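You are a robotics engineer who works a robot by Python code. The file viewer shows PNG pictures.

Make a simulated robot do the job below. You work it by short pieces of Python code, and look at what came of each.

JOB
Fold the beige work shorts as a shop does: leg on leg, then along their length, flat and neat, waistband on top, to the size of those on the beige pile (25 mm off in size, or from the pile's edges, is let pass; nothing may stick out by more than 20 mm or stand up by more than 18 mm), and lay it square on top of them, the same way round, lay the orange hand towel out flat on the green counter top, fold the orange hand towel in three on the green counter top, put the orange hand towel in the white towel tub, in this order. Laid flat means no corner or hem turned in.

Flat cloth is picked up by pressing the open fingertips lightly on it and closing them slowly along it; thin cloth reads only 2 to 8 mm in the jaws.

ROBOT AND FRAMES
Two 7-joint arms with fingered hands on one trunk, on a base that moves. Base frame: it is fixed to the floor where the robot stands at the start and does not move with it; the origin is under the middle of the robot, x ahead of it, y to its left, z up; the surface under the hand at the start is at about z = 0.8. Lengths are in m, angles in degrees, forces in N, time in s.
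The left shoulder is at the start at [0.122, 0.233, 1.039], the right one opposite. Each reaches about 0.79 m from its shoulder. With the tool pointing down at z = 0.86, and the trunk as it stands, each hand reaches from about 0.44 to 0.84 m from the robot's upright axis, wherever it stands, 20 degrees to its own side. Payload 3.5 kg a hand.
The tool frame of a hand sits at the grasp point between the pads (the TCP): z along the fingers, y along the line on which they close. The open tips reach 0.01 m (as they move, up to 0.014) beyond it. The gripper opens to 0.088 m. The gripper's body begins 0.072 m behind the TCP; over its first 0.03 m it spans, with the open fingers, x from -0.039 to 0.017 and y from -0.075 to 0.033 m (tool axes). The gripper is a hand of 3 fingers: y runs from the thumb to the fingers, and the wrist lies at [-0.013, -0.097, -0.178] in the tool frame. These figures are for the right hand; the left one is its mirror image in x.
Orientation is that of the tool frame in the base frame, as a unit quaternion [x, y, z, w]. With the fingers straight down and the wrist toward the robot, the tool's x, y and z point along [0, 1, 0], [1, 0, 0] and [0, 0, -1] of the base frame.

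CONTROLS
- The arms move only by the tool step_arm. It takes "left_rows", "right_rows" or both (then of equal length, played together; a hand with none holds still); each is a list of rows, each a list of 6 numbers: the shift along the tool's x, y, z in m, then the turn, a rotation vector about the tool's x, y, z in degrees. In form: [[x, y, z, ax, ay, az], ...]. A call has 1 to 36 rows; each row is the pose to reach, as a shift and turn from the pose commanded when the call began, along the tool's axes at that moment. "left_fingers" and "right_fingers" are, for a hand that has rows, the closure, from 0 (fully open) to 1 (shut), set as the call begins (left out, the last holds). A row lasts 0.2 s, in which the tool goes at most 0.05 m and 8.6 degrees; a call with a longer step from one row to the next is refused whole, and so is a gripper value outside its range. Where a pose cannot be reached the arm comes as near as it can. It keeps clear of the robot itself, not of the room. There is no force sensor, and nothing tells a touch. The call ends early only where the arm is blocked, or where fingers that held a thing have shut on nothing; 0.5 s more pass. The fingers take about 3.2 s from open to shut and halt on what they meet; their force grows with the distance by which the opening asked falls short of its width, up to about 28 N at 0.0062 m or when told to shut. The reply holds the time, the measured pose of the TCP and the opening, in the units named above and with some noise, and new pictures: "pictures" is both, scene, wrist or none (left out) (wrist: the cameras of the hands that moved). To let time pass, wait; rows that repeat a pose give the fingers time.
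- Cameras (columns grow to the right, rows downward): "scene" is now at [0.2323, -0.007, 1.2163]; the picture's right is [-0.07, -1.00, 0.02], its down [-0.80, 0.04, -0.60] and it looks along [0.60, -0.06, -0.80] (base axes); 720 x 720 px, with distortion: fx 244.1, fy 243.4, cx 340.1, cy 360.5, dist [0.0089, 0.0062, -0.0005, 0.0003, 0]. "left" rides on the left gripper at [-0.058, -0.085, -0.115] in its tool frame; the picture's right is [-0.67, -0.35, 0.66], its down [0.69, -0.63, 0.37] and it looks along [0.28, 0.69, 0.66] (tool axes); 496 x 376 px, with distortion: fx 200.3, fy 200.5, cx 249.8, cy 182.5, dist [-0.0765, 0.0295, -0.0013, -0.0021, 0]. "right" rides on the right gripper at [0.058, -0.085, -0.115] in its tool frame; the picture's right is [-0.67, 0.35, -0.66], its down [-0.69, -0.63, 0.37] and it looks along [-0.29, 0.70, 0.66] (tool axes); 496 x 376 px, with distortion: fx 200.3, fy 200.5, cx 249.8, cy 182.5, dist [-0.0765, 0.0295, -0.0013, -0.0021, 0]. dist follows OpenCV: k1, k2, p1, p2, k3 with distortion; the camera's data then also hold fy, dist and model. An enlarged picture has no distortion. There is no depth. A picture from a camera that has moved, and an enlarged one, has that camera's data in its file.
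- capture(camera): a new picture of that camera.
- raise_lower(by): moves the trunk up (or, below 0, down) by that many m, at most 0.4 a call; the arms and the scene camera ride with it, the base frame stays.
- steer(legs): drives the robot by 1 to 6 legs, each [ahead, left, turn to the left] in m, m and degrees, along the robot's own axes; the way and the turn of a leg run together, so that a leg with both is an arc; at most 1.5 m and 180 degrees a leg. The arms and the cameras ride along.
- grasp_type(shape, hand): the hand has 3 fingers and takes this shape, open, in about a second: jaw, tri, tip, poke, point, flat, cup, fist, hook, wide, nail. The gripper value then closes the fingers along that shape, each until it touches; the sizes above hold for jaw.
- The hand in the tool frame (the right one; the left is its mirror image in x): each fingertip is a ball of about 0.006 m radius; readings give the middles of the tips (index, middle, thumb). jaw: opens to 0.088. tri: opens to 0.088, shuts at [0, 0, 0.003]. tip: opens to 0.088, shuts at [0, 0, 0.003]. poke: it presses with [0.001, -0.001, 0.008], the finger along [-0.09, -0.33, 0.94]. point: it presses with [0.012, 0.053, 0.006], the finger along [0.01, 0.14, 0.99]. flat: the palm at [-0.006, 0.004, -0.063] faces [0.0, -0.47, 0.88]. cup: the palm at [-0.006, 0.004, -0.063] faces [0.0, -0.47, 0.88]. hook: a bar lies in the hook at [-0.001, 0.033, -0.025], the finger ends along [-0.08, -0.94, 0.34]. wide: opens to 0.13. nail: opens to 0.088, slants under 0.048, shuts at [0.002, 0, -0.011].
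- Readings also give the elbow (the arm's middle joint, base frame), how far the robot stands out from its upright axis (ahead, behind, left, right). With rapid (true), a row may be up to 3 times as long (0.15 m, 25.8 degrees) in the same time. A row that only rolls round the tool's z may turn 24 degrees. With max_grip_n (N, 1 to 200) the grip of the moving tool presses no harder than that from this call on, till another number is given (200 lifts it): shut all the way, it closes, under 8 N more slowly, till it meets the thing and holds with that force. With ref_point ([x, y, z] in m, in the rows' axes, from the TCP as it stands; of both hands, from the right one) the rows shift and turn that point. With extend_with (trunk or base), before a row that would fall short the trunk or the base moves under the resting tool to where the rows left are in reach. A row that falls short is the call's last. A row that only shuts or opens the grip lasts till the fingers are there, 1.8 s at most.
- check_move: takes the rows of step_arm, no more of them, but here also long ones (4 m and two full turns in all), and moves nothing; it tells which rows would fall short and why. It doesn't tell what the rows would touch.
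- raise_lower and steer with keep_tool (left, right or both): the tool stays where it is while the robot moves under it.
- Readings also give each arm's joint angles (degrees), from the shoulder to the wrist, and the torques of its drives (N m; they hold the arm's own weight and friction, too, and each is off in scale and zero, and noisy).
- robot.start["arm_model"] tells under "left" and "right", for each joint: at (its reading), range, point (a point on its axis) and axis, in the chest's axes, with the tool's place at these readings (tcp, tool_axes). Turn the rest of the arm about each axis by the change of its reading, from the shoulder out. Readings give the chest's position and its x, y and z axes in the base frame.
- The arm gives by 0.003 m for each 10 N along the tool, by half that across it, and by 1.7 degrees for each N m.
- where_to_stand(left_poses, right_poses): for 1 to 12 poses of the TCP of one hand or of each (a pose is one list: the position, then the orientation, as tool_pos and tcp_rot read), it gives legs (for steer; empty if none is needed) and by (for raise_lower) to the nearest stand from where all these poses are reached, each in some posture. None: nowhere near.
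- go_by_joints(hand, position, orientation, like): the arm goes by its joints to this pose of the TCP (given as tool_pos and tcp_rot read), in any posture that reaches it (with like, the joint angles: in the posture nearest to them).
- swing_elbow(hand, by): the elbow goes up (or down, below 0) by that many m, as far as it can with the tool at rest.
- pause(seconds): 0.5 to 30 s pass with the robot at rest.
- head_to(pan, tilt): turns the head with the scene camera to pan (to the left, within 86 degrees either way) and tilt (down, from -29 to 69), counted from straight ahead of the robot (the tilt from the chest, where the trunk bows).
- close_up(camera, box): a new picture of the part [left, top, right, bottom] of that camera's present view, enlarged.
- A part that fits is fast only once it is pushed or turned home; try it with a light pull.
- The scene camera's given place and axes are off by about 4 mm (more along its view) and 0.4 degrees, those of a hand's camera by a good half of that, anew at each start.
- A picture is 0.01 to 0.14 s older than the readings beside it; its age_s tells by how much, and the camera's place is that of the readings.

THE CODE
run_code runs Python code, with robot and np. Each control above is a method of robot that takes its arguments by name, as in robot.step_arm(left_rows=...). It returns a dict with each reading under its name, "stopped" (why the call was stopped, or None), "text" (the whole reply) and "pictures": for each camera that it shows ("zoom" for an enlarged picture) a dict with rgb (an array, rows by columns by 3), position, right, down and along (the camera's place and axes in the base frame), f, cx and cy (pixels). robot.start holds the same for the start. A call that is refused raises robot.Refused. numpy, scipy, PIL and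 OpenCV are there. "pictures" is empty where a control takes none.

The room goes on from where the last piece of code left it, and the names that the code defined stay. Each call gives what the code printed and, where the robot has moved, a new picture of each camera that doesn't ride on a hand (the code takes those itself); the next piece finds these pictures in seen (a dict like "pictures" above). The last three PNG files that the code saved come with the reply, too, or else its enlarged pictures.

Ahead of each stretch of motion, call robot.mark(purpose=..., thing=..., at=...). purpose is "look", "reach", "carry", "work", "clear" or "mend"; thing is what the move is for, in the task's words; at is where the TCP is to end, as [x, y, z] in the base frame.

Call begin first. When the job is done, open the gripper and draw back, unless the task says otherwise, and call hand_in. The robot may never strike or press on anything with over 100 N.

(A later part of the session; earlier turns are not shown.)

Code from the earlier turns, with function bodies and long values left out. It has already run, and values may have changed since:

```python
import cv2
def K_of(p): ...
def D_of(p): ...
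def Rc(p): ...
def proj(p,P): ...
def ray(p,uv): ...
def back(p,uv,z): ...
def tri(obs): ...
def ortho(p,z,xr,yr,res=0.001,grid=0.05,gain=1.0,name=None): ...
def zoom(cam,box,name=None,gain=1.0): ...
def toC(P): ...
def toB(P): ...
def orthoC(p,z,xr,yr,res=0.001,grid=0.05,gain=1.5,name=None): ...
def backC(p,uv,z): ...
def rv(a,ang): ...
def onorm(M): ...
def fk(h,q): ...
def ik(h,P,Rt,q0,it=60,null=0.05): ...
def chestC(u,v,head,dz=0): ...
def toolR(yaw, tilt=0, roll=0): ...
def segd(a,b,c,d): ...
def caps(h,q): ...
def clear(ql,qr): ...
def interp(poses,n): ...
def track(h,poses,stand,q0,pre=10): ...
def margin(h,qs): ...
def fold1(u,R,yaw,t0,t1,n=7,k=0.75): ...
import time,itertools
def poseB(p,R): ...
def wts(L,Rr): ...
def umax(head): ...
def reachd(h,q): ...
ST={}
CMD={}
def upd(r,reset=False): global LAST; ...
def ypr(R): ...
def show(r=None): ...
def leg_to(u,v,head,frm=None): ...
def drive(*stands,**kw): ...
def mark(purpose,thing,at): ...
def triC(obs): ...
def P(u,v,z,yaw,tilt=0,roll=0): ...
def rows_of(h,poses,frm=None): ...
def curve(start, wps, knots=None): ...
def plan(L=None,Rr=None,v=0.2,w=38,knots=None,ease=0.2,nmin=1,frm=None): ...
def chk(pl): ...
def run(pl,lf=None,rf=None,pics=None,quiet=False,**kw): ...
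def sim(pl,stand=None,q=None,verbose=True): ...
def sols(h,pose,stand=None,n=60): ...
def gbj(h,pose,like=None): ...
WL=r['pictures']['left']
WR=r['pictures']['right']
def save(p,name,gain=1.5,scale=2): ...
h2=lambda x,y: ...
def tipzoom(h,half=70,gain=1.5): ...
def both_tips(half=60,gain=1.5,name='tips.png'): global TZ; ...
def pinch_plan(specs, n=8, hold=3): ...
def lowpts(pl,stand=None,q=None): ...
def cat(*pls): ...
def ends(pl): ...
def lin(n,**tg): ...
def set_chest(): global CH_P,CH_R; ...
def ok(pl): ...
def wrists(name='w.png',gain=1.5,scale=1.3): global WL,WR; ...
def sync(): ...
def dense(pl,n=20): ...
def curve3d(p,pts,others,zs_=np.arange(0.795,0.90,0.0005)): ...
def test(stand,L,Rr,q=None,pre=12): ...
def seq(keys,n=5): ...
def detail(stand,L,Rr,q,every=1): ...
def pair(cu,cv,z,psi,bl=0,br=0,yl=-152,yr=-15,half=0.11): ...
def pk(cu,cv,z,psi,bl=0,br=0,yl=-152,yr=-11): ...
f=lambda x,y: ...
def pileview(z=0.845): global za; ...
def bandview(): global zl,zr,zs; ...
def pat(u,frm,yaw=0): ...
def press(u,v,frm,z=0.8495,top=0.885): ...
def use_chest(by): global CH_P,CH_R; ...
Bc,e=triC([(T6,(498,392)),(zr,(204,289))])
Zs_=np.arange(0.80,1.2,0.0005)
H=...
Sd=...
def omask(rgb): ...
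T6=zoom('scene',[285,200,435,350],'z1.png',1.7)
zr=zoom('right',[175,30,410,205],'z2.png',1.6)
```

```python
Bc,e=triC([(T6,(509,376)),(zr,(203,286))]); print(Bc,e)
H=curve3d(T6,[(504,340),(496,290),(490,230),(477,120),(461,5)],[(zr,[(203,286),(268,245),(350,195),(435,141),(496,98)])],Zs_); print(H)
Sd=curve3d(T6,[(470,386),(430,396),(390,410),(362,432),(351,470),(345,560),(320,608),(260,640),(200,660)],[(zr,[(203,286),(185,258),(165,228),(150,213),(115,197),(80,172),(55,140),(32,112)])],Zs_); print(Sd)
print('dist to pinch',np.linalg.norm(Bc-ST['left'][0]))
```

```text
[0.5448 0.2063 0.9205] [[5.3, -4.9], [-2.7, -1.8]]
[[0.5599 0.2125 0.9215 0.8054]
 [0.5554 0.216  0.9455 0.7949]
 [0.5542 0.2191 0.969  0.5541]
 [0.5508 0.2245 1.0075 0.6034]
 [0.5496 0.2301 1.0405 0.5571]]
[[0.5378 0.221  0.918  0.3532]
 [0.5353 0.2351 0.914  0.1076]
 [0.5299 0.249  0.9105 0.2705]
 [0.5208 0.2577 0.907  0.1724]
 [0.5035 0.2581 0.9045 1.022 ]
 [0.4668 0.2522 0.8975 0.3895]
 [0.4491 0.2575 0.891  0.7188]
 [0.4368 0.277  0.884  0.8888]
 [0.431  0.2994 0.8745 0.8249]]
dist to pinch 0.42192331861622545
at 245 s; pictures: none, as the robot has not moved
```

```python
mark('reach','orange hand towel',[0.548,0.238,0.944])
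RG=toolR(12,0,72); zt=RG[:,2]; G=np.array([0.548,0.238,0.944])
pl=plan(Rr=[P(0.51,0.11,0.95,30,-6,35),(G-0.075*zt,RG),(G-0.04*zt,RG)],v=0.15,w=40,knots=[0,0.45,0.88,1])
lowpts(pl)
fin=lin(3,right=(G,RG),frm=ends(pl))
if ok(cat(pl,fin)):
    r=run(pl,rf=0.3); wrists()
    T6=zoom('scene',[320,200,470,350],'z1.png',1.7)
    zr=tipzoom('right',85); save(zr,'z2.png',1.5,1)
```

```text
right err 0.000 margin [79. 64. 88.  6. 53. 89. 95.] end [ 81.  41. -52.  95.  92. -30.  77.]
   clear [0.278 0.115] end [0.303 0.173]
    right [[0.33, -0.22, 0.95], [0.49, 0.01, 1.0], [0.49, 0.01, 1.0], [0.55, 0.12, 0.98], [0.55, 0.2, 0.96], [0.49, 0.09, 1.05]]
19 rows ['every row is in reach']
t 248.9 stopped None base [-0.028  0.163 -5.8  ] trunk [-0.118, 0.336]
  left [0.5193 0.3    1.331 ] [-19.8, -34.8, -0.1] w 0.0 err [-0.7 -0.   1. ] q [145.8, 80.2, -65.7, 94.6, 111.9, -91.0, 67.3] tq [7.24, -1.77, 3.29, -2.91, -0.26, 0.22, 0.02]
  right [0.5564 0.201  0.956 ] [12.1, 0.1, 71.8] w 0.0602 err [ 0.5  0.3 -0.4] q [82.8, 42.5, -55.3, 95.4, 92.2, -28.1, 77.0] tq [19.43, 4.55, 5.13, 1.6, -0.04, 0.65, -0.02]
at 249 s; pictures: scene, w.png, z1.png, z2.png
```

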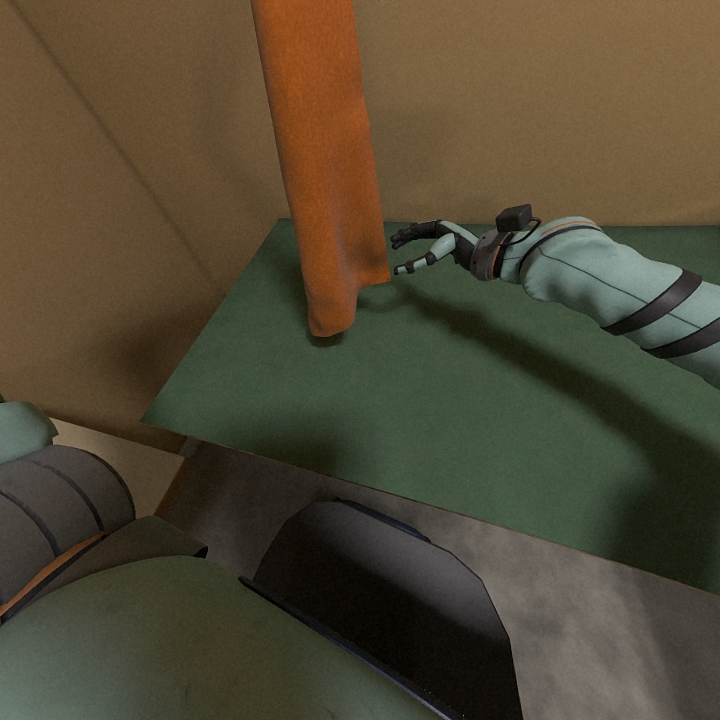

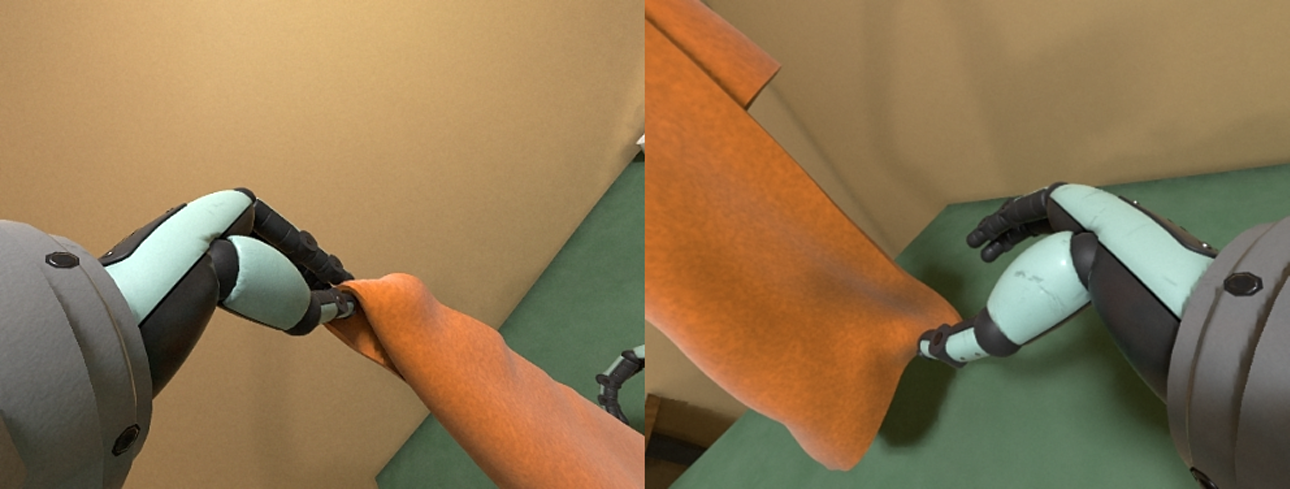

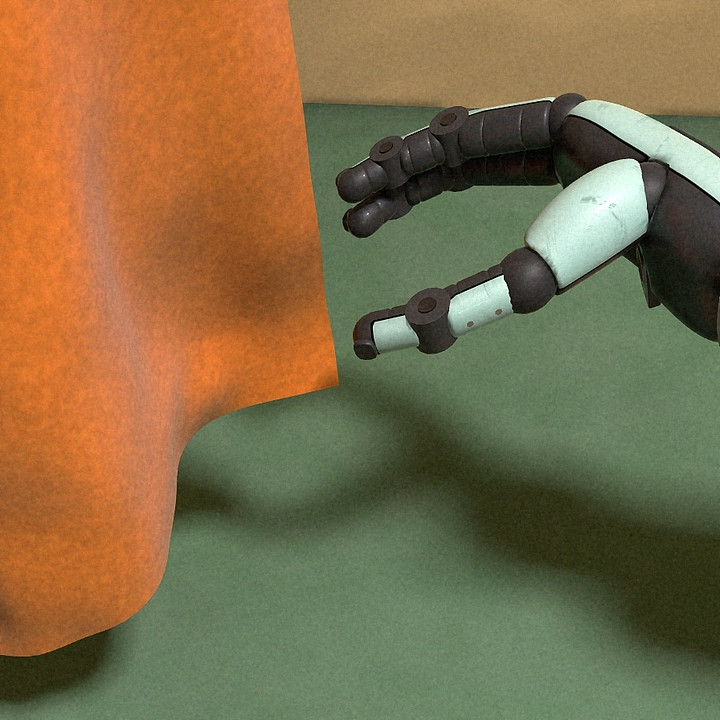

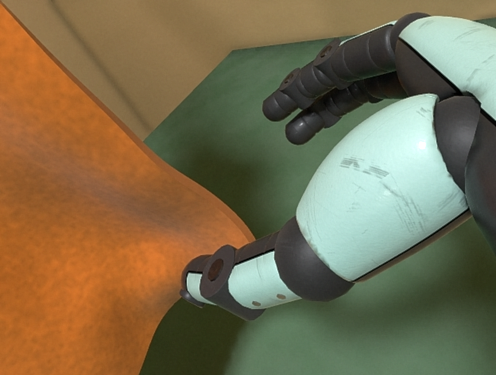

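```python
Zs_=np.arange(0.85,1.1,0.0005)
print(curve3d(T6,[(338,383),(330,330),(322,270),(312,200),(305,150)],[(zr,[(0,5),(80,85),(145,148),(200,188),(235,213),(255,238),(262,255)])],Zs_))
pts=[]
for i in range(14):
    z=robot.close_up(camera='scene',box=[320,200,470,350]); m=omask(z['pictures']['zoom']['rgb']); m=cv2.morphologyEx(m.astype(np.uint8),cv2.MORPH_OPEN,np.ones((3,3)))
    m[450:]=0; ys,xs=np.nonzero(m); k=np.argmax(xs+0.3*ys); pts.append((int(xs[k]),int(ys[k]))); time.sleep(0.05)
print(pts)
```

```text
[[ 0.5468  0.2094  0.913  16.9249]
 [ 0.5521  0.2142  0.9315  0.3473]
 [ 0.5483  0.2178  0.958   0.8147]
 [ 0.5427  0.2214  0.9865  1.9979]
 [ 0.5419  0.2242  1.003   1.3642]]
[(336, 383), (337, 382), (336, 383), (336, 383), (336, 383), (336, 380), (336, 383), (336, 383), (336, 384), (337, 383), (336, 383), (336, 384), (336, 383), (336, 383)]
at 249 s; pictures: 392_zoom.png, 393_zoom.png, 394_zoom.png
```

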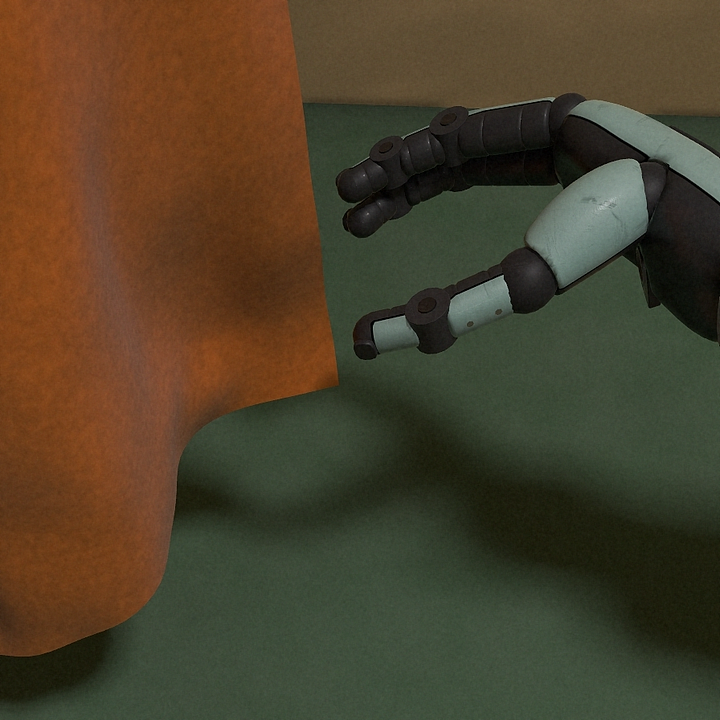

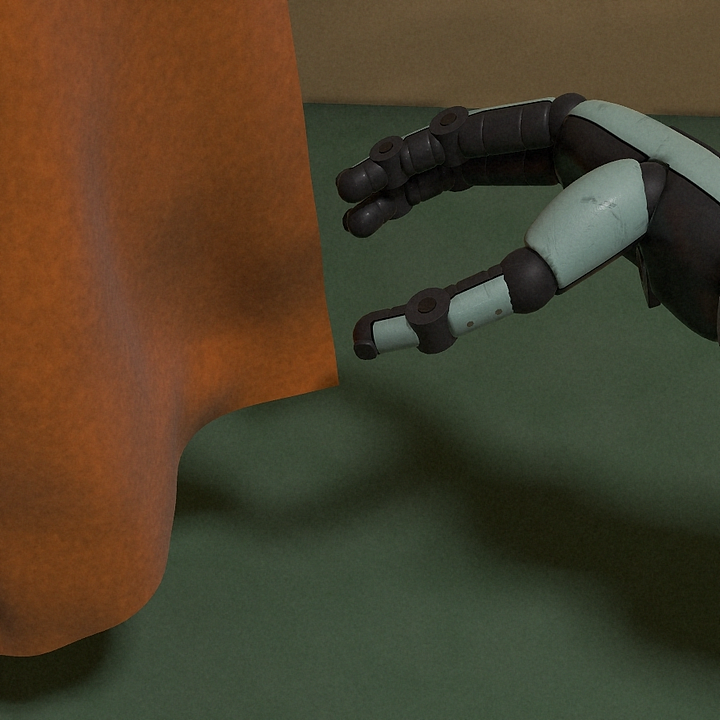

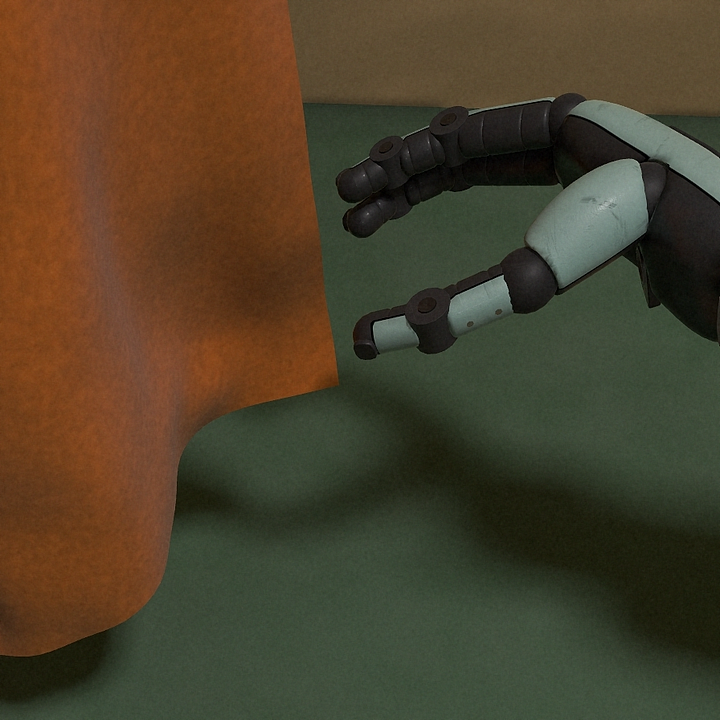

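```python
G=np.array([0.545,0.242,0.942])
pl=plan(Rr=[(G,RG)],v=0.06,ease=0.25); pl={'right':pl['right']+[pl['right'][-1]]*8}
r=run(pl,rf=1); print(r['right_fingertips'])
T6=zoom('scene',[320,200,470,350],'z1.png',1.7)
zr=tipzoom('right',85); save(zr,'z2.png',1.5,1)
```

```text
t 252.3 stopped None base [-0.028  0.163 -5.8  ] trunk [-0.118, 0.336]
  left [0.5198 0.3004 1.3309] [-19.7, -34.8, 0.1] w 0.0 err [-0.2  0.4  0.9] q [145.8, 80.2, -65.7, 94.6, 111.9, -91.1, 67.3] tq [7.72, -1.93, 3.36, -2.62, -0.27, 0.22, -0.01]
  right [0.5458 0.2424 0.941 ] [12.1, 0.1, 71.8] w 0.0 err [ 0.8  0.4 -1. ] q [82.7, 36.4, -56.6, 94.8, 78.2, -27.9, 88.3] tq [18.88, 3.48, 5.1, 1.67, -0.03, 0.72, -0.03]
[[0.005, 0.0039, 0.0044], [-0.0112, 0.0001, 0.0037], [-0.0005, -0.0098, 0.0026]]
at 253 s; pictures: scene, z1.png, z2.png
```

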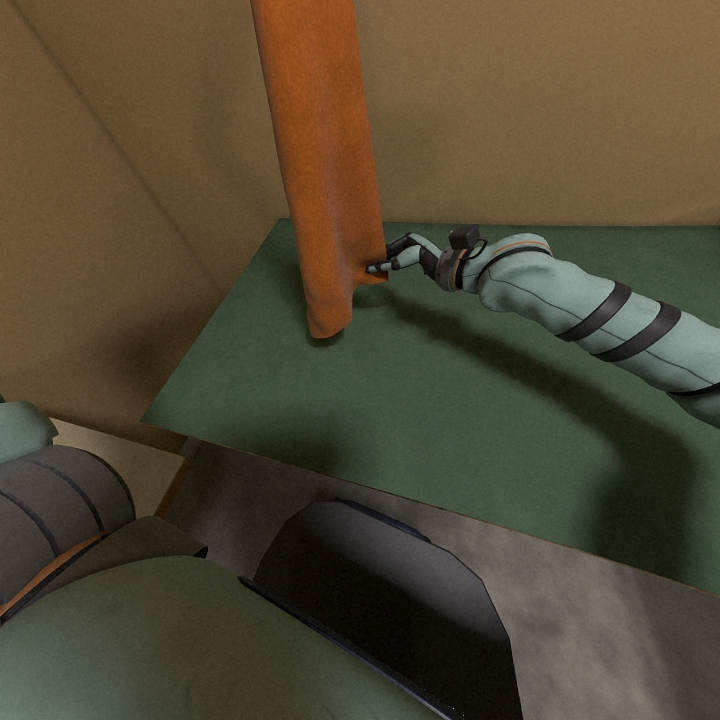

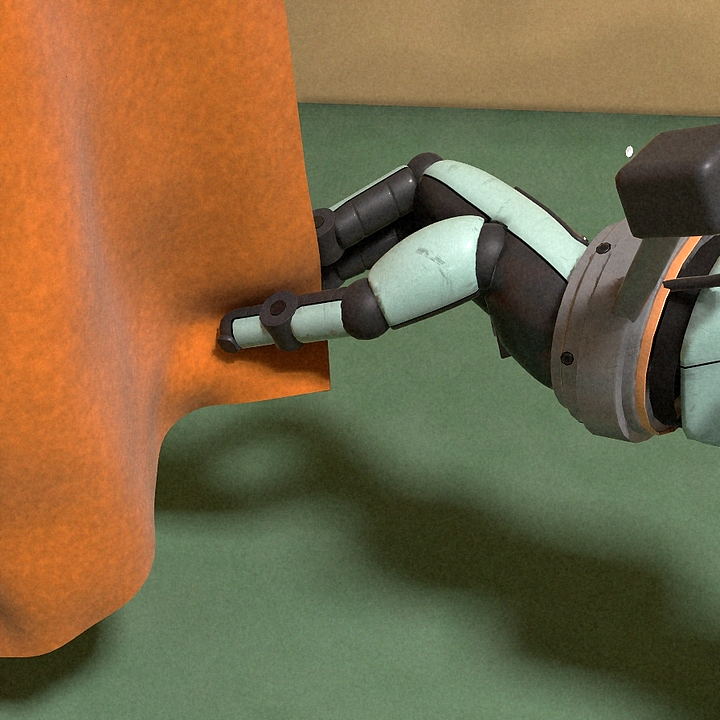

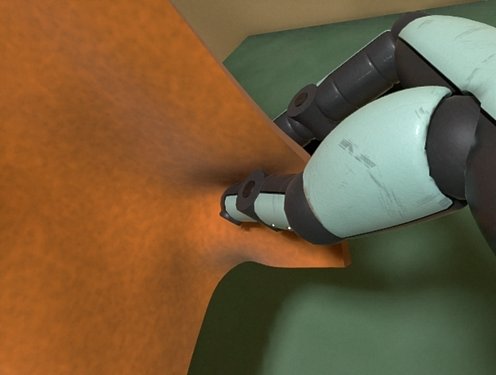

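```python
import inspect
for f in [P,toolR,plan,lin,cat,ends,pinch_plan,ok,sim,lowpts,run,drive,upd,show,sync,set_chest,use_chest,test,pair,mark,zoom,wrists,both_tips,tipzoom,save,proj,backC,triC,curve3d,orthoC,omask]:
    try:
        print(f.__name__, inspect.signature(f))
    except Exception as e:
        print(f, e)
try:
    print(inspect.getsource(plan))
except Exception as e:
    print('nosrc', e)
show()
print(ST.keys(), CMD.keys())
r=robot.capture(camera='scene')
save(r['pictures']['scene'],'s.png',1.0,1.5)
```

```text
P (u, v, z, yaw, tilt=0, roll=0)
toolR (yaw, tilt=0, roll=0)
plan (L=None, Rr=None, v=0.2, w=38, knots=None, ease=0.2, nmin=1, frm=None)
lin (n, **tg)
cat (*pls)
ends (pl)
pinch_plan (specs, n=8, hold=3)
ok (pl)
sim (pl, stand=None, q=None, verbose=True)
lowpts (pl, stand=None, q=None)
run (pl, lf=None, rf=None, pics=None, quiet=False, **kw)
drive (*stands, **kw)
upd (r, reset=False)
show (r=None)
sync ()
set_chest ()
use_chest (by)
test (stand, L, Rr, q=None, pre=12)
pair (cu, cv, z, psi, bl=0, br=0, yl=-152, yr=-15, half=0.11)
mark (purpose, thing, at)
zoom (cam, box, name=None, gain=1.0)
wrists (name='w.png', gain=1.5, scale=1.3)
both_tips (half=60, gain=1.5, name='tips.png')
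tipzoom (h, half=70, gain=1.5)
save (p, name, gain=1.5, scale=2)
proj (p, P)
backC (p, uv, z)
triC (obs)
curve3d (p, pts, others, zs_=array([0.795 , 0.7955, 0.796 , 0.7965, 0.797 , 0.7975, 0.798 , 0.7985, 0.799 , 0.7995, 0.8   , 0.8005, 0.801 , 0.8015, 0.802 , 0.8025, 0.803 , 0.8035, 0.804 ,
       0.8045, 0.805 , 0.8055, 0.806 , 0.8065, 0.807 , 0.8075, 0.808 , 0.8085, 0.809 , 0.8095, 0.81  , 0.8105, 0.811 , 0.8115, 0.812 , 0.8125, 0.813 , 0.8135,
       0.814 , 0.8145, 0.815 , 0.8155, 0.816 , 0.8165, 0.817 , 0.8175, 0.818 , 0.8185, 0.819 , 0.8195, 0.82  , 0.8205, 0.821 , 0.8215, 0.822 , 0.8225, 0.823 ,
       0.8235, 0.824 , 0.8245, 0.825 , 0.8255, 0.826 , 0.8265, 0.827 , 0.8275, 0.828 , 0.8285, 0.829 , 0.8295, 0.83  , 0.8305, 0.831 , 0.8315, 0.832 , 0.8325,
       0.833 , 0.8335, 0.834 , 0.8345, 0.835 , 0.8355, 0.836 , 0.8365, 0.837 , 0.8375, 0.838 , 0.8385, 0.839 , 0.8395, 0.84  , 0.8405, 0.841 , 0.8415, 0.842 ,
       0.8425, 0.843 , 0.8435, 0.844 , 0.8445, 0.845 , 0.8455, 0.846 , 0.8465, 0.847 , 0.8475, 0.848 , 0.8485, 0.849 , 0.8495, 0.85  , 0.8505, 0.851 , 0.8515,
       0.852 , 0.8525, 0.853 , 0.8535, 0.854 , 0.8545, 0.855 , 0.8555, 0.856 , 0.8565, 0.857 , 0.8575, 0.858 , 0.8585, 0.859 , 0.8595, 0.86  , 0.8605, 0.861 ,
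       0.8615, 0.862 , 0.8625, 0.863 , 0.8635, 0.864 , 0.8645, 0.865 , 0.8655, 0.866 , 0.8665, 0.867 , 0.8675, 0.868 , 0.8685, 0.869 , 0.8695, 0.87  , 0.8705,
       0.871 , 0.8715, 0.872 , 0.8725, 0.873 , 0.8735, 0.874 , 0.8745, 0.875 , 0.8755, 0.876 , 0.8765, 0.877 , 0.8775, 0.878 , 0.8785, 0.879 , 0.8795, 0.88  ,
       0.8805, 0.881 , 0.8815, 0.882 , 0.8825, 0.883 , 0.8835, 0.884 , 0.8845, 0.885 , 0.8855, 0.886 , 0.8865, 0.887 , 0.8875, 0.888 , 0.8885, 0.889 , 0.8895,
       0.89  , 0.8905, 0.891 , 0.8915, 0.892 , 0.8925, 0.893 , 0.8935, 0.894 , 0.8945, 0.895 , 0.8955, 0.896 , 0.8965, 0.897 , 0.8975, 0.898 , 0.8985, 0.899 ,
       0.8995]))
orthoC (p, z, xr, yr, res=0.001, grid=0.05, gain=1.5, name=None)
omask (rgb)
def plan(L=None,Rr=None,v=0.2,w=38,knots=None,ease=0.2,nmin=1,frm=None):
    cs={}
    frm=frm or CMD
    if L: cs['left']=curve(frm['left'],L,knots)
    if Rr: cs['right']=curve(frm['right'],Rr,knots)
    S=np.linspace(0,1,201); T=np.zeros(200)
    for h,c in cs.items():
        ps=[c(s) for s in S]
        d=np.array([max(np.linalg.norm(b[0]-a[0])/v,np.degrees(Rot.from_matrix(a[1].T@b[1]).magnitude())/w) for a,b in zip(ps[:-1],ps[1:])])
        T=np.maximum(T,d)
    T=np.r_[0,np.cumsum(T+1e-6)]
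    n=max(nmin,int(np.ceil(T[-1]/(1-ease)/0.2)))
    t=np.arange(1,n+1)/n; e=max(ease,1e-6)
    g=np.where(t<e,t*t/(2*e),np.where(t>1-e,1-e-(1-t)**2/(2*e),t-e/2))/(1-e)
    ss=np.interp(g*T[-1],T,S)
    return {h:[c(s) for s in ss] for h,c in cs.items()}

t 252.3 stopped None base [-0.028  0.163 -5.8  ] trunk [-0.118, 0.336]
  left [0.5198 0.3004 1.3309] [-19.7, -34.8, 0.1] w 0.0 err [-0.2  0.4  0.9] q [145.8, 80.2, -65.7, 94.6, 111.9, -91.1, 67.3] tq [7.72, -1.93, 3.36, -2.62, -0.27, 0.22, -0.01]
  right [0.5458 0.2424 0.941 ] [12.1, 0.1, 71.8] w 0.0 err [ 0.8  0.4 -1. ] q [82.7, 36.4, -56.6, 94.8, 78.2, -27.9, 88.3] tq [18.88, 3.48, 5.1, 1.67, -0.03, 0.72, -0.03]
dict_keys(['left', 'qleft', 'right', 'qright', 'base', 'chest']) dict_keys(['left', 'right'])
at 253 s; pictures: s.png
```

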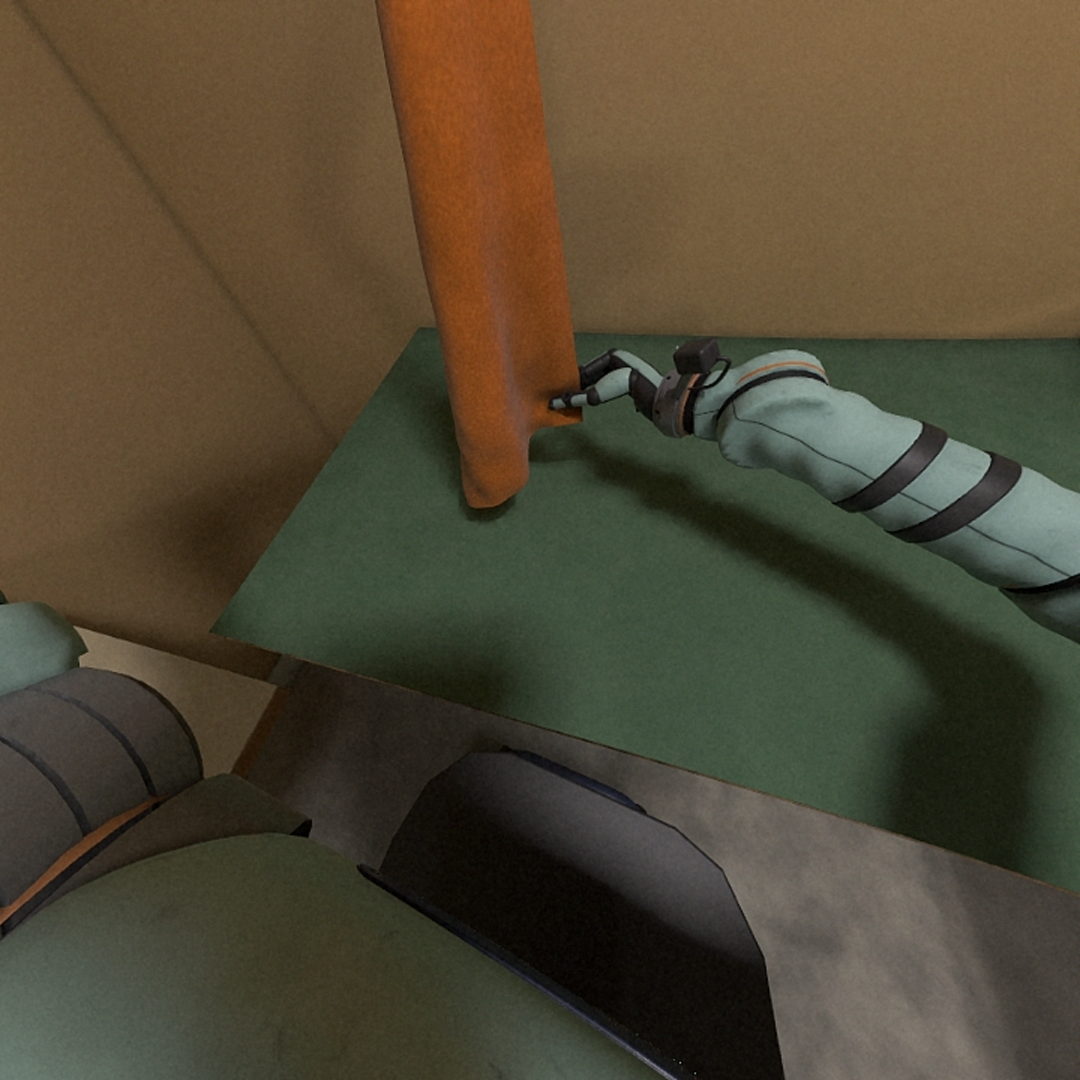

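```python
wrists()
```

```text
at 253 s; pictures: w.png
```

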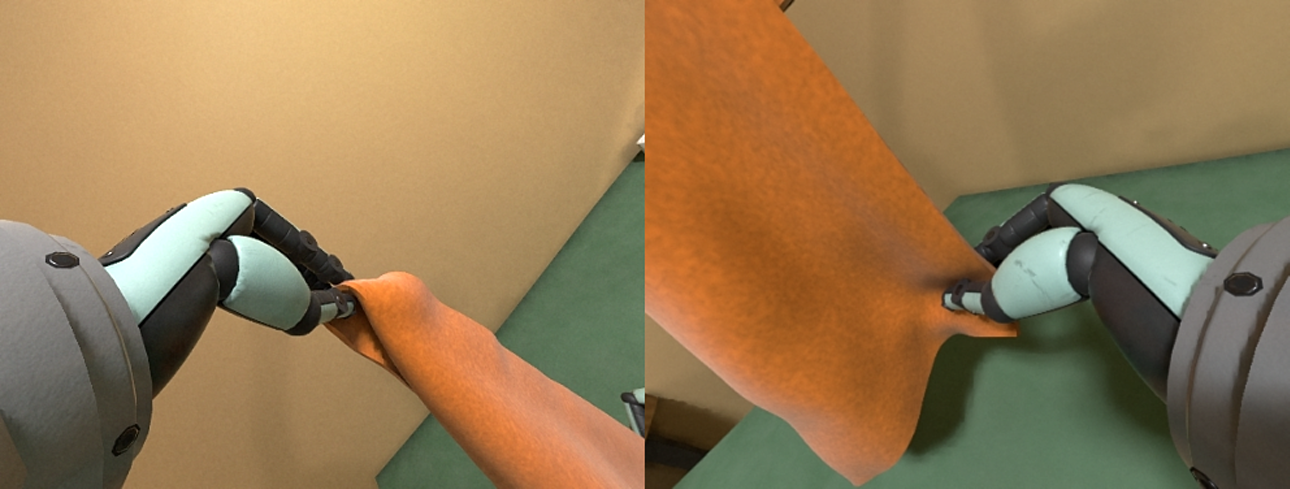

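```python
set_chest()
for (u1,t1,yl,yr) in [(0.46,-20,-10,10),(0.46,-5,-10,10),(0.42,-5,-10,10),(0.42,10,-10,10),(0.40,0,-15,15)]:
    print(u1,t1)
    vc=0.11
    pl=plan(L=[P(0.50,0.305,1.30,-16,-28),P(u1,vc+0.19,1.16,yl,t1)],Rr=[P(0.51,0.08,1.10,11,-5,45),P(u1,vc-0.19,1.16,yr,t1,10)])
    q=sim(pl)
    for ue,te in[(0.68,20),(0.70,15),(0.66,30)]:
        pl2=plan(L=[P(u1+0.01,vc+0.19,1.07,yl,t1+5),P(ue,vc+0.19,0.83,0,te)],Rr=[P(u1+0.01,vc-0.19,1.07,yr,t1+5,5),P(ue,vc-0.19,0.83,0,te,0)],frm=ends(pl),knots=[0,0.25,1])
        print('  lay',ue,te); sim(pl2,q=q)
```

```text
[0.0657 0.0012 1.0284]
0.46 -20
   left err 0.000 margin [25. 59. 83. 18. 44. 57. 72.] end [ 134.   88.  -63.  126.  119. -106.  100.]
   right err 0.000 margin [59. 56. 91. 28. 46. 81. 81.] end [111.  91. -45. 116. 117. -83.  71.]
   clear [0.243 0.101] end [0.278 0.101]
  lay 0.68 20
   left err 0.000 margin [37. 57. 71. 10. 46. 59. 69.] end [ 99.  50. -75.  62. 108. -89.  67.]
   right err 0.000 margin [60. 55. 80. 20. 47. 74. 95.] end [100.  33. -65.  35. 105. -90.  43.]
   clear [0.214 0.102] end [0.214 0.258]
  lay 0.7 15
   left err 0.000 margin [37. 57. 71.  9. 46. 59. 68.] end [ 98.  49. -74.  61. 102. -84.  66.]
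   right err 0.000 margin [60. 54. 81. 20. 47. 79. 95.] end [100.  31. -64.  32. 100. -84.  40.]
   clear [0.214 0.102] end [0.214 0.254]
  lay 0.66 30
   left err 0.000 margin [37. 57. 69. 10. 44. 59. 69.] end [100.  47. -76.  55. 120. -99.  66.]
   right err 0.002 margin [60. 45. 78.  9. 47. 63. 96.] end [ 105.   22.  -66.   11.  113. -100.   35.]
   clear [0.214 0.102] end [0.214 0.221]
0.46 -5
   left err 0.000 margin [25. 64. 78. 30. 29. 50. 74.] end [ 139.   83.  -69.  114.  135. -114.   98.]
   right err 0.000 margin [51. 61. 91. 38. 31. 63. 81.] end [ 119.   83.  -52.  104.  133. -101.   75.]
   clear [0.243 0.12 ] end [0.269 0.12 ]
  lay 0.68 20
   left err 0.000 margin [32. 62. 70. 21. 30. 51. 74.] end [ 99.  50. -76.  62. 108. -89.  67.]
   right err 0.000 margin [51. 56. 80. 31. 31. 63. 96.] end [100.  33. -66.  35. 105. -90.  43.]
   clear [0.214 0.12 ] end [0.214 0.258]
  lay 0.7 15
   left err 0.000 margin [32. 62. 70. 21. 30. 51. 74.] end [ 99.  49. -75.  61. 102. -84.  66.]
   right err 0.000 margin [51. 54. 81. 30. 31. 63. 96.] end [100.  31. -64.  32. 100. -84.  40.]
   clear [0.214 0.12 ] end [0.214 0.254]
  lay 0.66 30
   left err 0.000 margin [32. 62. 68. 21. 30. 51. 74.] end [101.  47. -77.  55. 120. -98.  66.]
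   right err 0.002 margin [51. 45. 78.  9. 31. 63. 96.] end [ 105.   22.  -66.   11.  113. -100.   35.]
   clear [0.214 0.12 ] end [0.214 0.221]
0.42 -5
   left err 0.000 margin [25. 62. 78. 24. 23. 47. 68.] end [ 143.   85.  -69.  120.  141. -117.  104.]
   right err 0.000 margin [49. 58. 91. 33. 27. 62. 82.] end [ 121.   89.  -51.  111.  137. -102.   78.]
   clear [0.243 0.085] end [0.269 0.085]
  lay 0.68 20
   left err 0.000 margin [28. 60. 69. 14. 24. 48. 68.] end [ 99.  50. -76.  62. 108. -89.  67.]
   right err 0.000 margin [50. 56. 79. 23. 27. 62. 93.] end [100.  33. -66.  35. 105. -90.  43.]
   clear [0.214 0.085] end [0.214 0.258]
  lay 0.7 15
   left err 0.000 margin [28. 59. 70. 13. 24. 48. 68.] end [ 99.  49. -75.  61. 102. -84.  66.]
   right err 0.000 margin [50. 54. 80. 23. 27. 62. 93.] end [100.  31. -64.  32. 100. -83.  40.]
   clear [0.214 0.085] end [0.214 0.254]
  lay 0.66 30
   left err 0.000 margin [28. 60. 68. 14. 24. 48. 68.] end [101.  47. -77.  55. 120. -98.  66.]
   right err 0.002 margin [50. 45. 77.  9. 27. 62. 93.] end [ 105.   22.  -66.   11.  113. -100.   35.]
   clear [0.214 0.085] end [0.214 0.221]
0.42 10
   left err 0.000 margin [23. 67. 70. 36.  9. 40. 70.] end [ 147.   80.  -77.  108.  155. -124.  102.]
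   right err 0.000 margin [42. 61. 87. 38. 11. 46. 82.] end [ 128.   81.  -60.   99.  153. -118.   84.]
   clear [0.243 0.11 ] end [0.258 0.11 ]
  lay 0.68 20
   left err 0.000 margin [24. 64. 67. 23.  9. 41. 70.] end [100.  50. -77.  62. 109. -88.  67.]
   right err 0.000 margin [42. 56. 78. 33. 12. 47. 89.] end [101.  33. -66.  35. 106. -90.  43.]
   clear [0.214 0.11 ] end [0.214 0.258]
  lay 0.7 15
   left err 0.000 margin [24. 64. 67. 23.  9. 41. 70.] end [ 99.  49. -76.  61. 103. -83.  66.]
   right err 0.000 margin [42. 54. 79. 30. 12. 47. 89.] end [100.  31. -65.  32. 100. -83.  40.]
   clear [0.214 0.11 ] end [0.214 0.254]
  lay 0.66 30
   left err 0.000 margin [24. 64. 66. 25.  9. 41. 70.] end [101.  47. -78.  55. 121. -98.  66.]
   right err 0.002 margin [42. 45. 76.  9. 12. 47. 89.] end [ 105.   22.  -67.   11.  113. -100.   35.]
   clear [0.214 0.11 ] end [0.214 0.221]
0.4 0
   left err 0.000 margin [25. 61. 78. 26. 16. 46. 72.] end [ 144.   86.  -69.  118.  148. -117.  100.]
   right err 0.000 margin [48. 59. 91. 35. 18. 57. 82.] end [ 122.   88.  -51.  109.  146. -107.   76.]
   clear [0.242 0.078] end [0.282 0.078]
  lay 0.68 20
   left err 0.000 margin [27. 59. 69. 14. 17. 47. 72.] end [ 99.  50. -76.  62. 109. -88.  67.]
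   right err 0.000 margin [49. 56. 79. 23. 18. 58. 96.] end [100.  33. -65.  35. 105. -90.  43.]
   clear [0.214 0.078] end [0.214 0.258]
  lay 0.7 15
   left err 0.000 margin [27. 59. 69. 13. 17. 47. 72.] end [ 99.  49. -75.  61. 103. -84.  66.]
   right err 0.000 margin [49. 54. 81. 23. 18. 58. 96.] end [100.  31. -64.  32. 100. -84.  40.]
   clear [0.214 0.078] end [0.214 0.254]
  lay 0.66 30
   left err 0.000 margin [27. 59. 67. 15. 17. 47. 72.] end [101.  47. -77.  55. 120. -98.  66.]
   right err 0.002 margin [49. 45. 77.  9. 18. 58. 96.] end [ 105.   22.  -66.   11.  113. -100.   35.]
   clear [0.214 0.078] end [0.214 0.221]
at 253 s; pictures: none, as the robot has not moved
```

```python
vc=0.11
pl=plan(L=[P(0.50,0.303,1.305,-16,-28),P(0.43,vc+0.19,1.15,-10,-8)],Rr=[P(0.51,0.07,1.11,11,-4,45),P(0.43,vc-0.19,1.15,10,-8,12)],v=0.16)
d=[np.linalg.norm(a[0]-b[0]) for a,b in zip(pl['left'],pl['right'])]; print(np.round(d,3))
sim(pl)
if ok(pl):
    mark('work','orange hand towel: spread it between the hands',[0.43,vc-0.19,1.15])
    run(pl)
    r=robot.head_to(pan=0,tilt=38); upd(r)
    save(r['pictures']['scene'],'s.png',1.0,1.5); wrists()
    for h in('left','right'): print(h,LAST[h+'_fingertips'])
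```

```text
[0.39  0.382 0.368 0.35  0.332 0.318 0.307 0.3   0.299 0.306 0.314 0.322 0.333 0.346 0.36  0.371 0.378 0.38 ]
   left err 0.000 margin [25. 61. 81. 22. 29. 50. 69.] end [ 139.   86.  -66.  122.  135. -114.  103.]
   right err 0.000 margin [55. 57. 91. 31. 31. 69. 82.] end [115.  90. -47. 113. 133. -95.  76.]
   clear [0.242 0.089] end [0.276 0.089]
18 rows ['every row is in reach']
t 258.1 stopped None base [-0.028  0.163 -5.8  ] trunk [-0.118, 0.336]
  left [0.43   0.2995 1.1499] [-10.1, -7.8, 0.0] w 0.0 err [ 0.  -0.5 -0.1] q [148.2, 87.6, -77.4, 122.8, 133.4, -107.8, 99.6] tq [5.79, -1.9, 3.38, -3.5, -0.34, 0.01, -0.04]
  right [ 0.4304 -0.08    1.1495] [10.2, -7.9, 11.9] w 0.0 err [ 0.4 -0.  -0.5] q [115.8, 90.2, -48.8, 113.4, 132.3, -94.6, 75.2] tq [10.8, 1.11, 3.74, -2.11, -0.18, 0.36, -0.01]
left [[-0.0049, -0.0005, 0.0022], [0.0087, 0.0003, 0.0037], [0.0015, -0.0116, 0.0033]]
right [[0.0055, 0.0024, 0.0042], [-0.0091, 0.0007, 0.0035], [0.0004, -0.0081, 0.0033]]
at 260 s; pictures: scene, s.png, w.png
```

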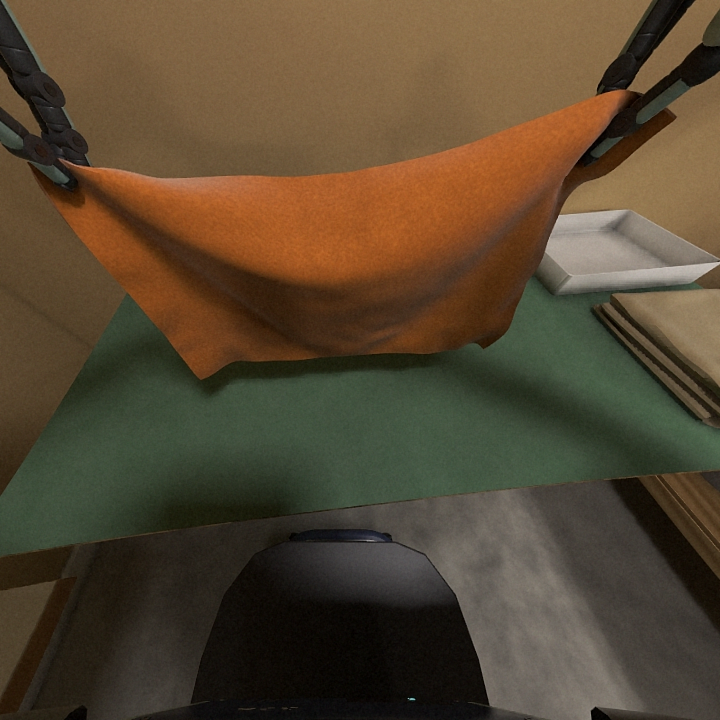

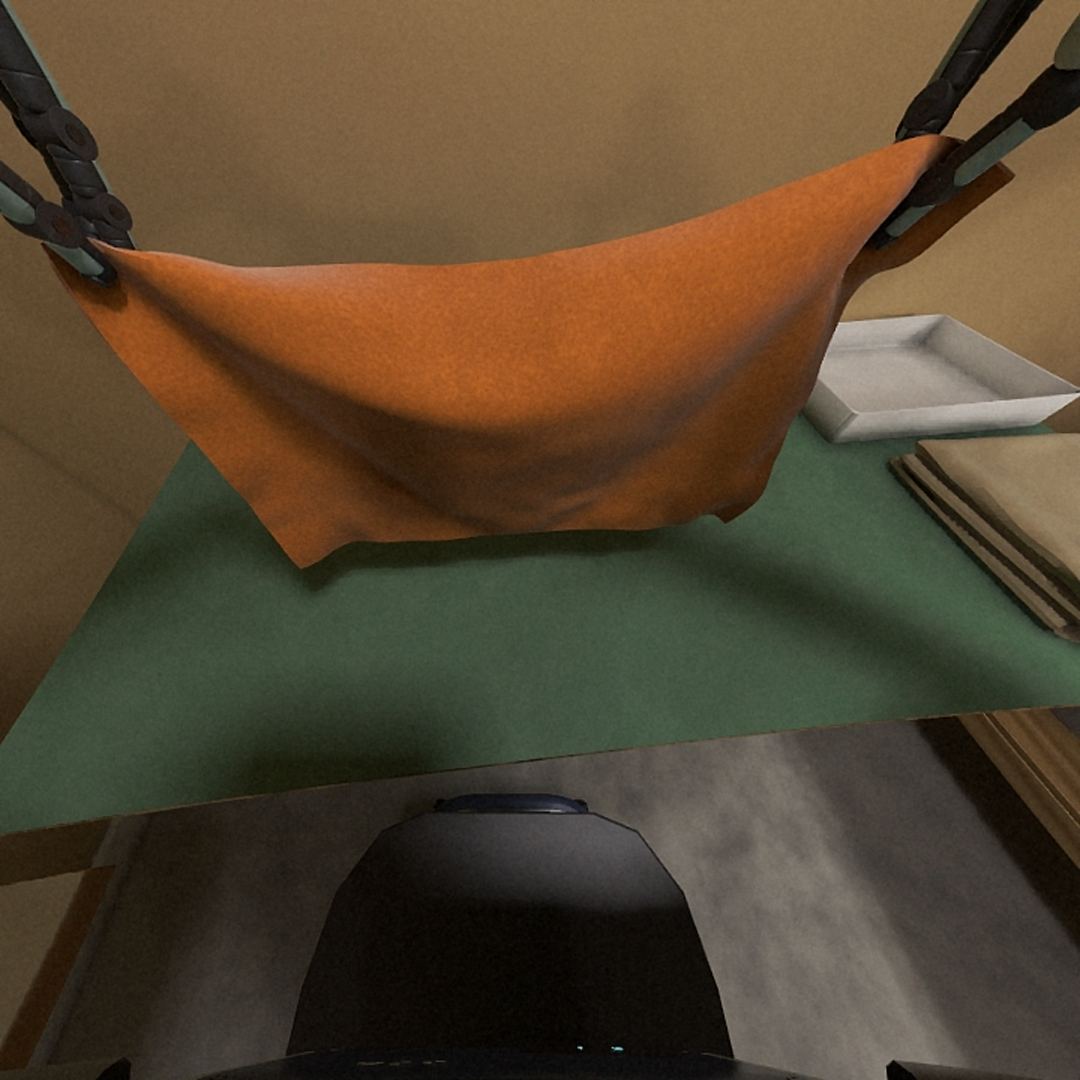

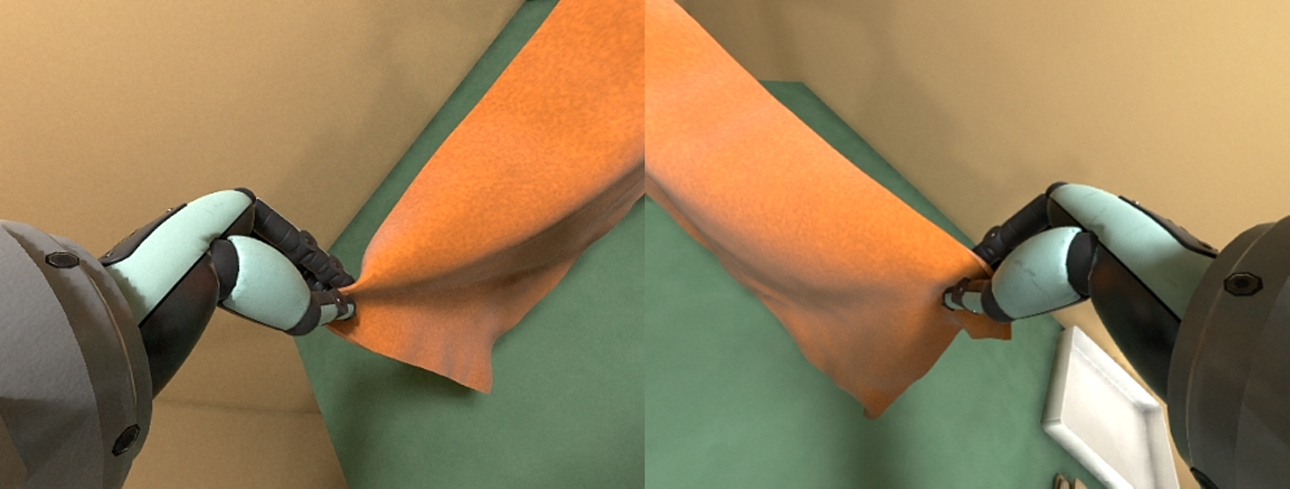

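```python
S=robot.capture(camera='scene')['pictures']['scene']
print('BL',triC([(S,(202,379.3)),(WL,(377.7,301.5))]))
print('BR',triC([(S,(484,348)),(WR,(170,321.5))]))
print('TR',triC([(S,(676,117)),(WR,((1011-644.8)/1.3,338/1.3))]))
z1=zoom('scene',[0,100,200,300],'z1.png',1.3)
z2=zoom('scene',[520,40,720,240],'z2.png',1.3)
both_tips(70,1.2)
```

```text
BL (array([0.3965, 0.3159, 0.9142]), [[-0.5, 0.4], [-0.1, -0.7]])
BR (array([ 0.417 , -0.1201,  0.8987]), [[1.5, 1.2], [0.4, -2.2]])
TR (array([ 0.4165, -0.117 ,  1.1628]), [[-0.0, -0.0], [-0.0, 0.0]])
at 260 s; pictures: z1.png, z2.png, tips.png
```

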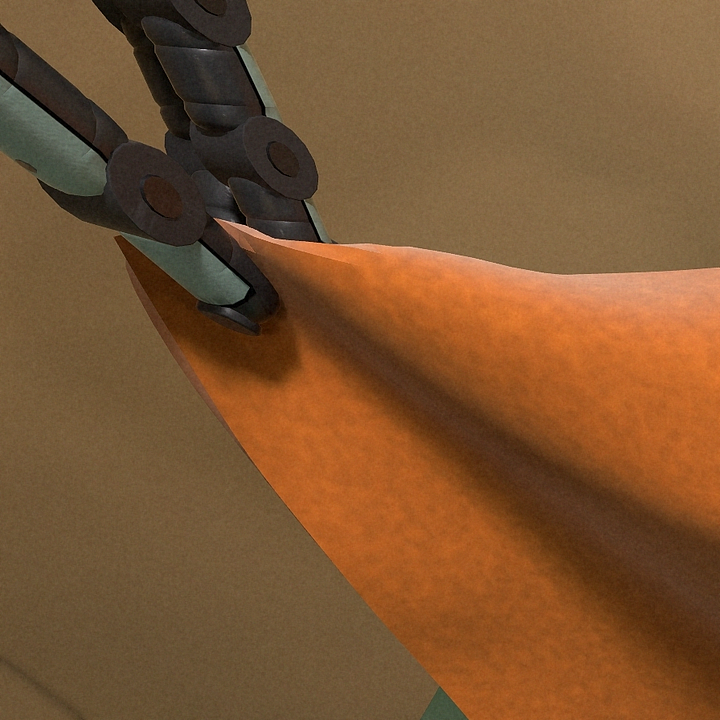

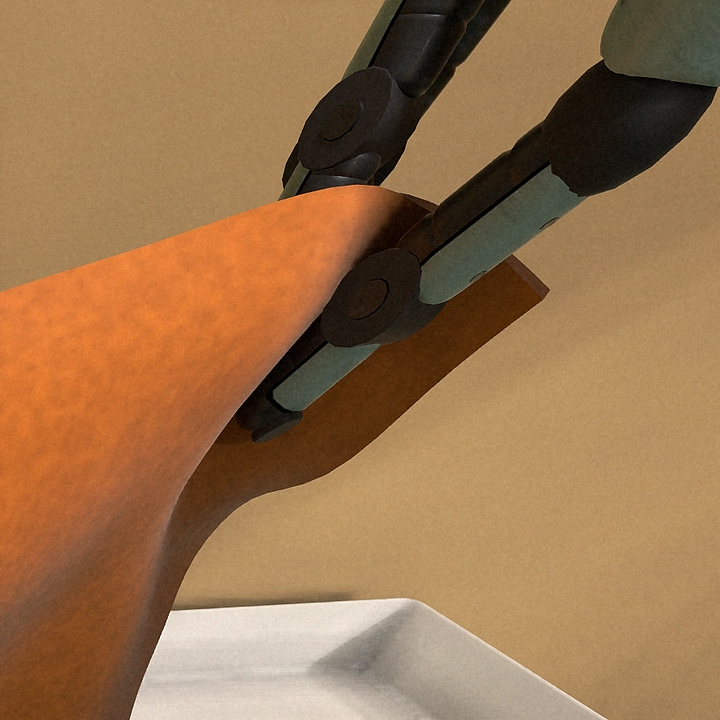

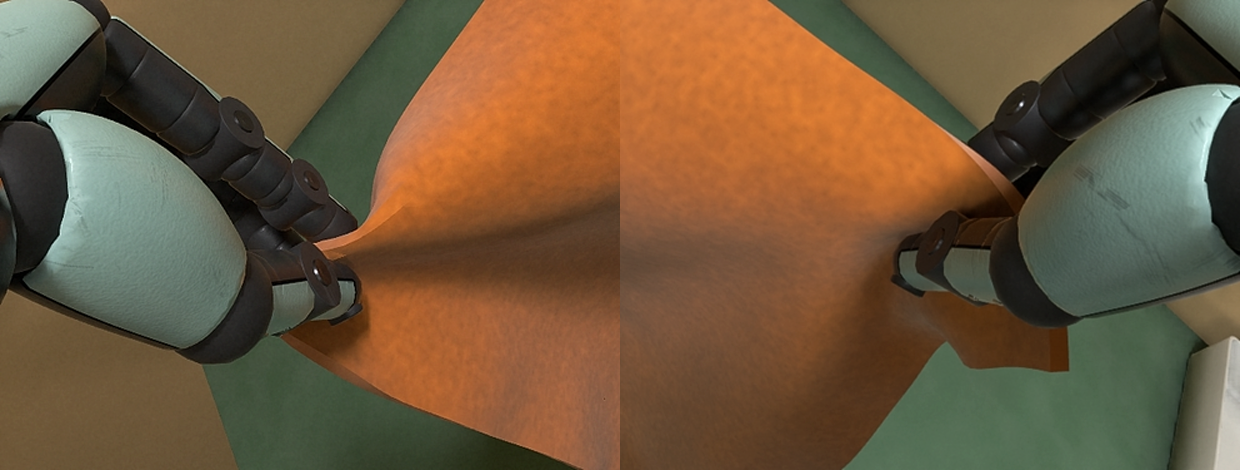

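```python
hf=0.201
Lw=[P(0.422,vc+hf,1.09,-8,-5),P(0.47,vc+hf,1.035,-5,0),P(0.60,vc+hf,0.915,-2,8),P(0.70,vc+hf,0.828,0,13)]
Rw=[P(0.422,vc-hf,1.09,8,-5,5),P(0.47,vc-hf,1.035,5,0,0),P(0.60,vc-hf,0.915,2,8,-4),P(0.70,vc-hf,0.828,0,13,-5)]
pl=plan(L=Lw,Rr=Rw,v=0.14,knots=[0,0.16,0.32,0.70,1])
for a in pl['left']: print(a[0].round(3),end=' ')
sim(pl)
if ok(pl):
    mark('carry','orange hand towel: lay it out flat on the green counter top',[0.70,vc-hf,0.828])
    run(pl)
    S=robot.capture(camera='scene')['pictures']['scene']
    z=zoom('scene',[170,200,550,480],'z1.png',1.3); wrists()
    for h in('left','right'): print(h,LAST[h+'_fingertips'])
```

```text
[0.429 0.301 1.147] [0.426 0.303 1.137] [0.423 0.307 1.12 ] [0.422 0.311 1.096] [0.431 0.311 1.071] [0.451 0.311 1.052] [0.472 0.311 1.033] [0.492 0.311 1.013] [0.512 0.311 0.994] [0.532 0.311 0.975] [0.553 0.311 0.957] [0.574 0.311 0.938] [0.595 0.311 0.92 ] [0.616 0.311 0.901] [0.637 0.311 0.883] [0.658 0.311 0.864] [0.676 0.311 0.848] [0.689 0.311 0.837] [0.697 0.311 0.83 ] [0.7   0.311 0.828]    left err 0.000 margin [23. 56. 67. 12. 31. 56. 67.] end [ 99.  52. -77.  64. 101. -80.  66.]
   right err 0.000 margin [54. 54. 80. 21. 32. 66. 90.] end [ 99.  33. -65.  37.  94. -83.  42.]
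   clear [0.226 0.09 ] end [0.226 0.261]
20 rows ['every row is in reach']
t 264.1 stopped None base [-0.028  0.163 -5.8  ] trunk [-0.118, 0.336]
  left [0.7009 0.3122 0.828 ] [-0.1, 12.9, 0.1] w 0.0 err [0.9 1.2 0. ] q [103.6, 53.1, -87.0, 64.9, 105.1, -74.1, 64.8] tq [15.19, 5.8, 4.41, -0.93, -0.21, -0.04, 0.05]
  right [ 0.7016 -0.0912  0.8282] [0.3, 12.9, -4.8] w 0.0 err [ 1.6 -0.2  0.2] q [99.3, 34.0, -65.8, 38.5, 95.1, -82.6, 42.2] tq [22.66, 5.84, 2.7, 0.55, -0.26, 0.1, -0.01]
left [[-0.0051, -0.0028, 0.0017], [0.0087, 0.0003, 0.0037], [0.0024, -0.0125, 0.0033]]
right [[0.0055, 0.0024, 0.0042], [-0.0091, 0.0007, 0.0035], [0.0004, -0.0081, 0.0033]]
at 265 s; pictures: scene, z1.png, w.png
```

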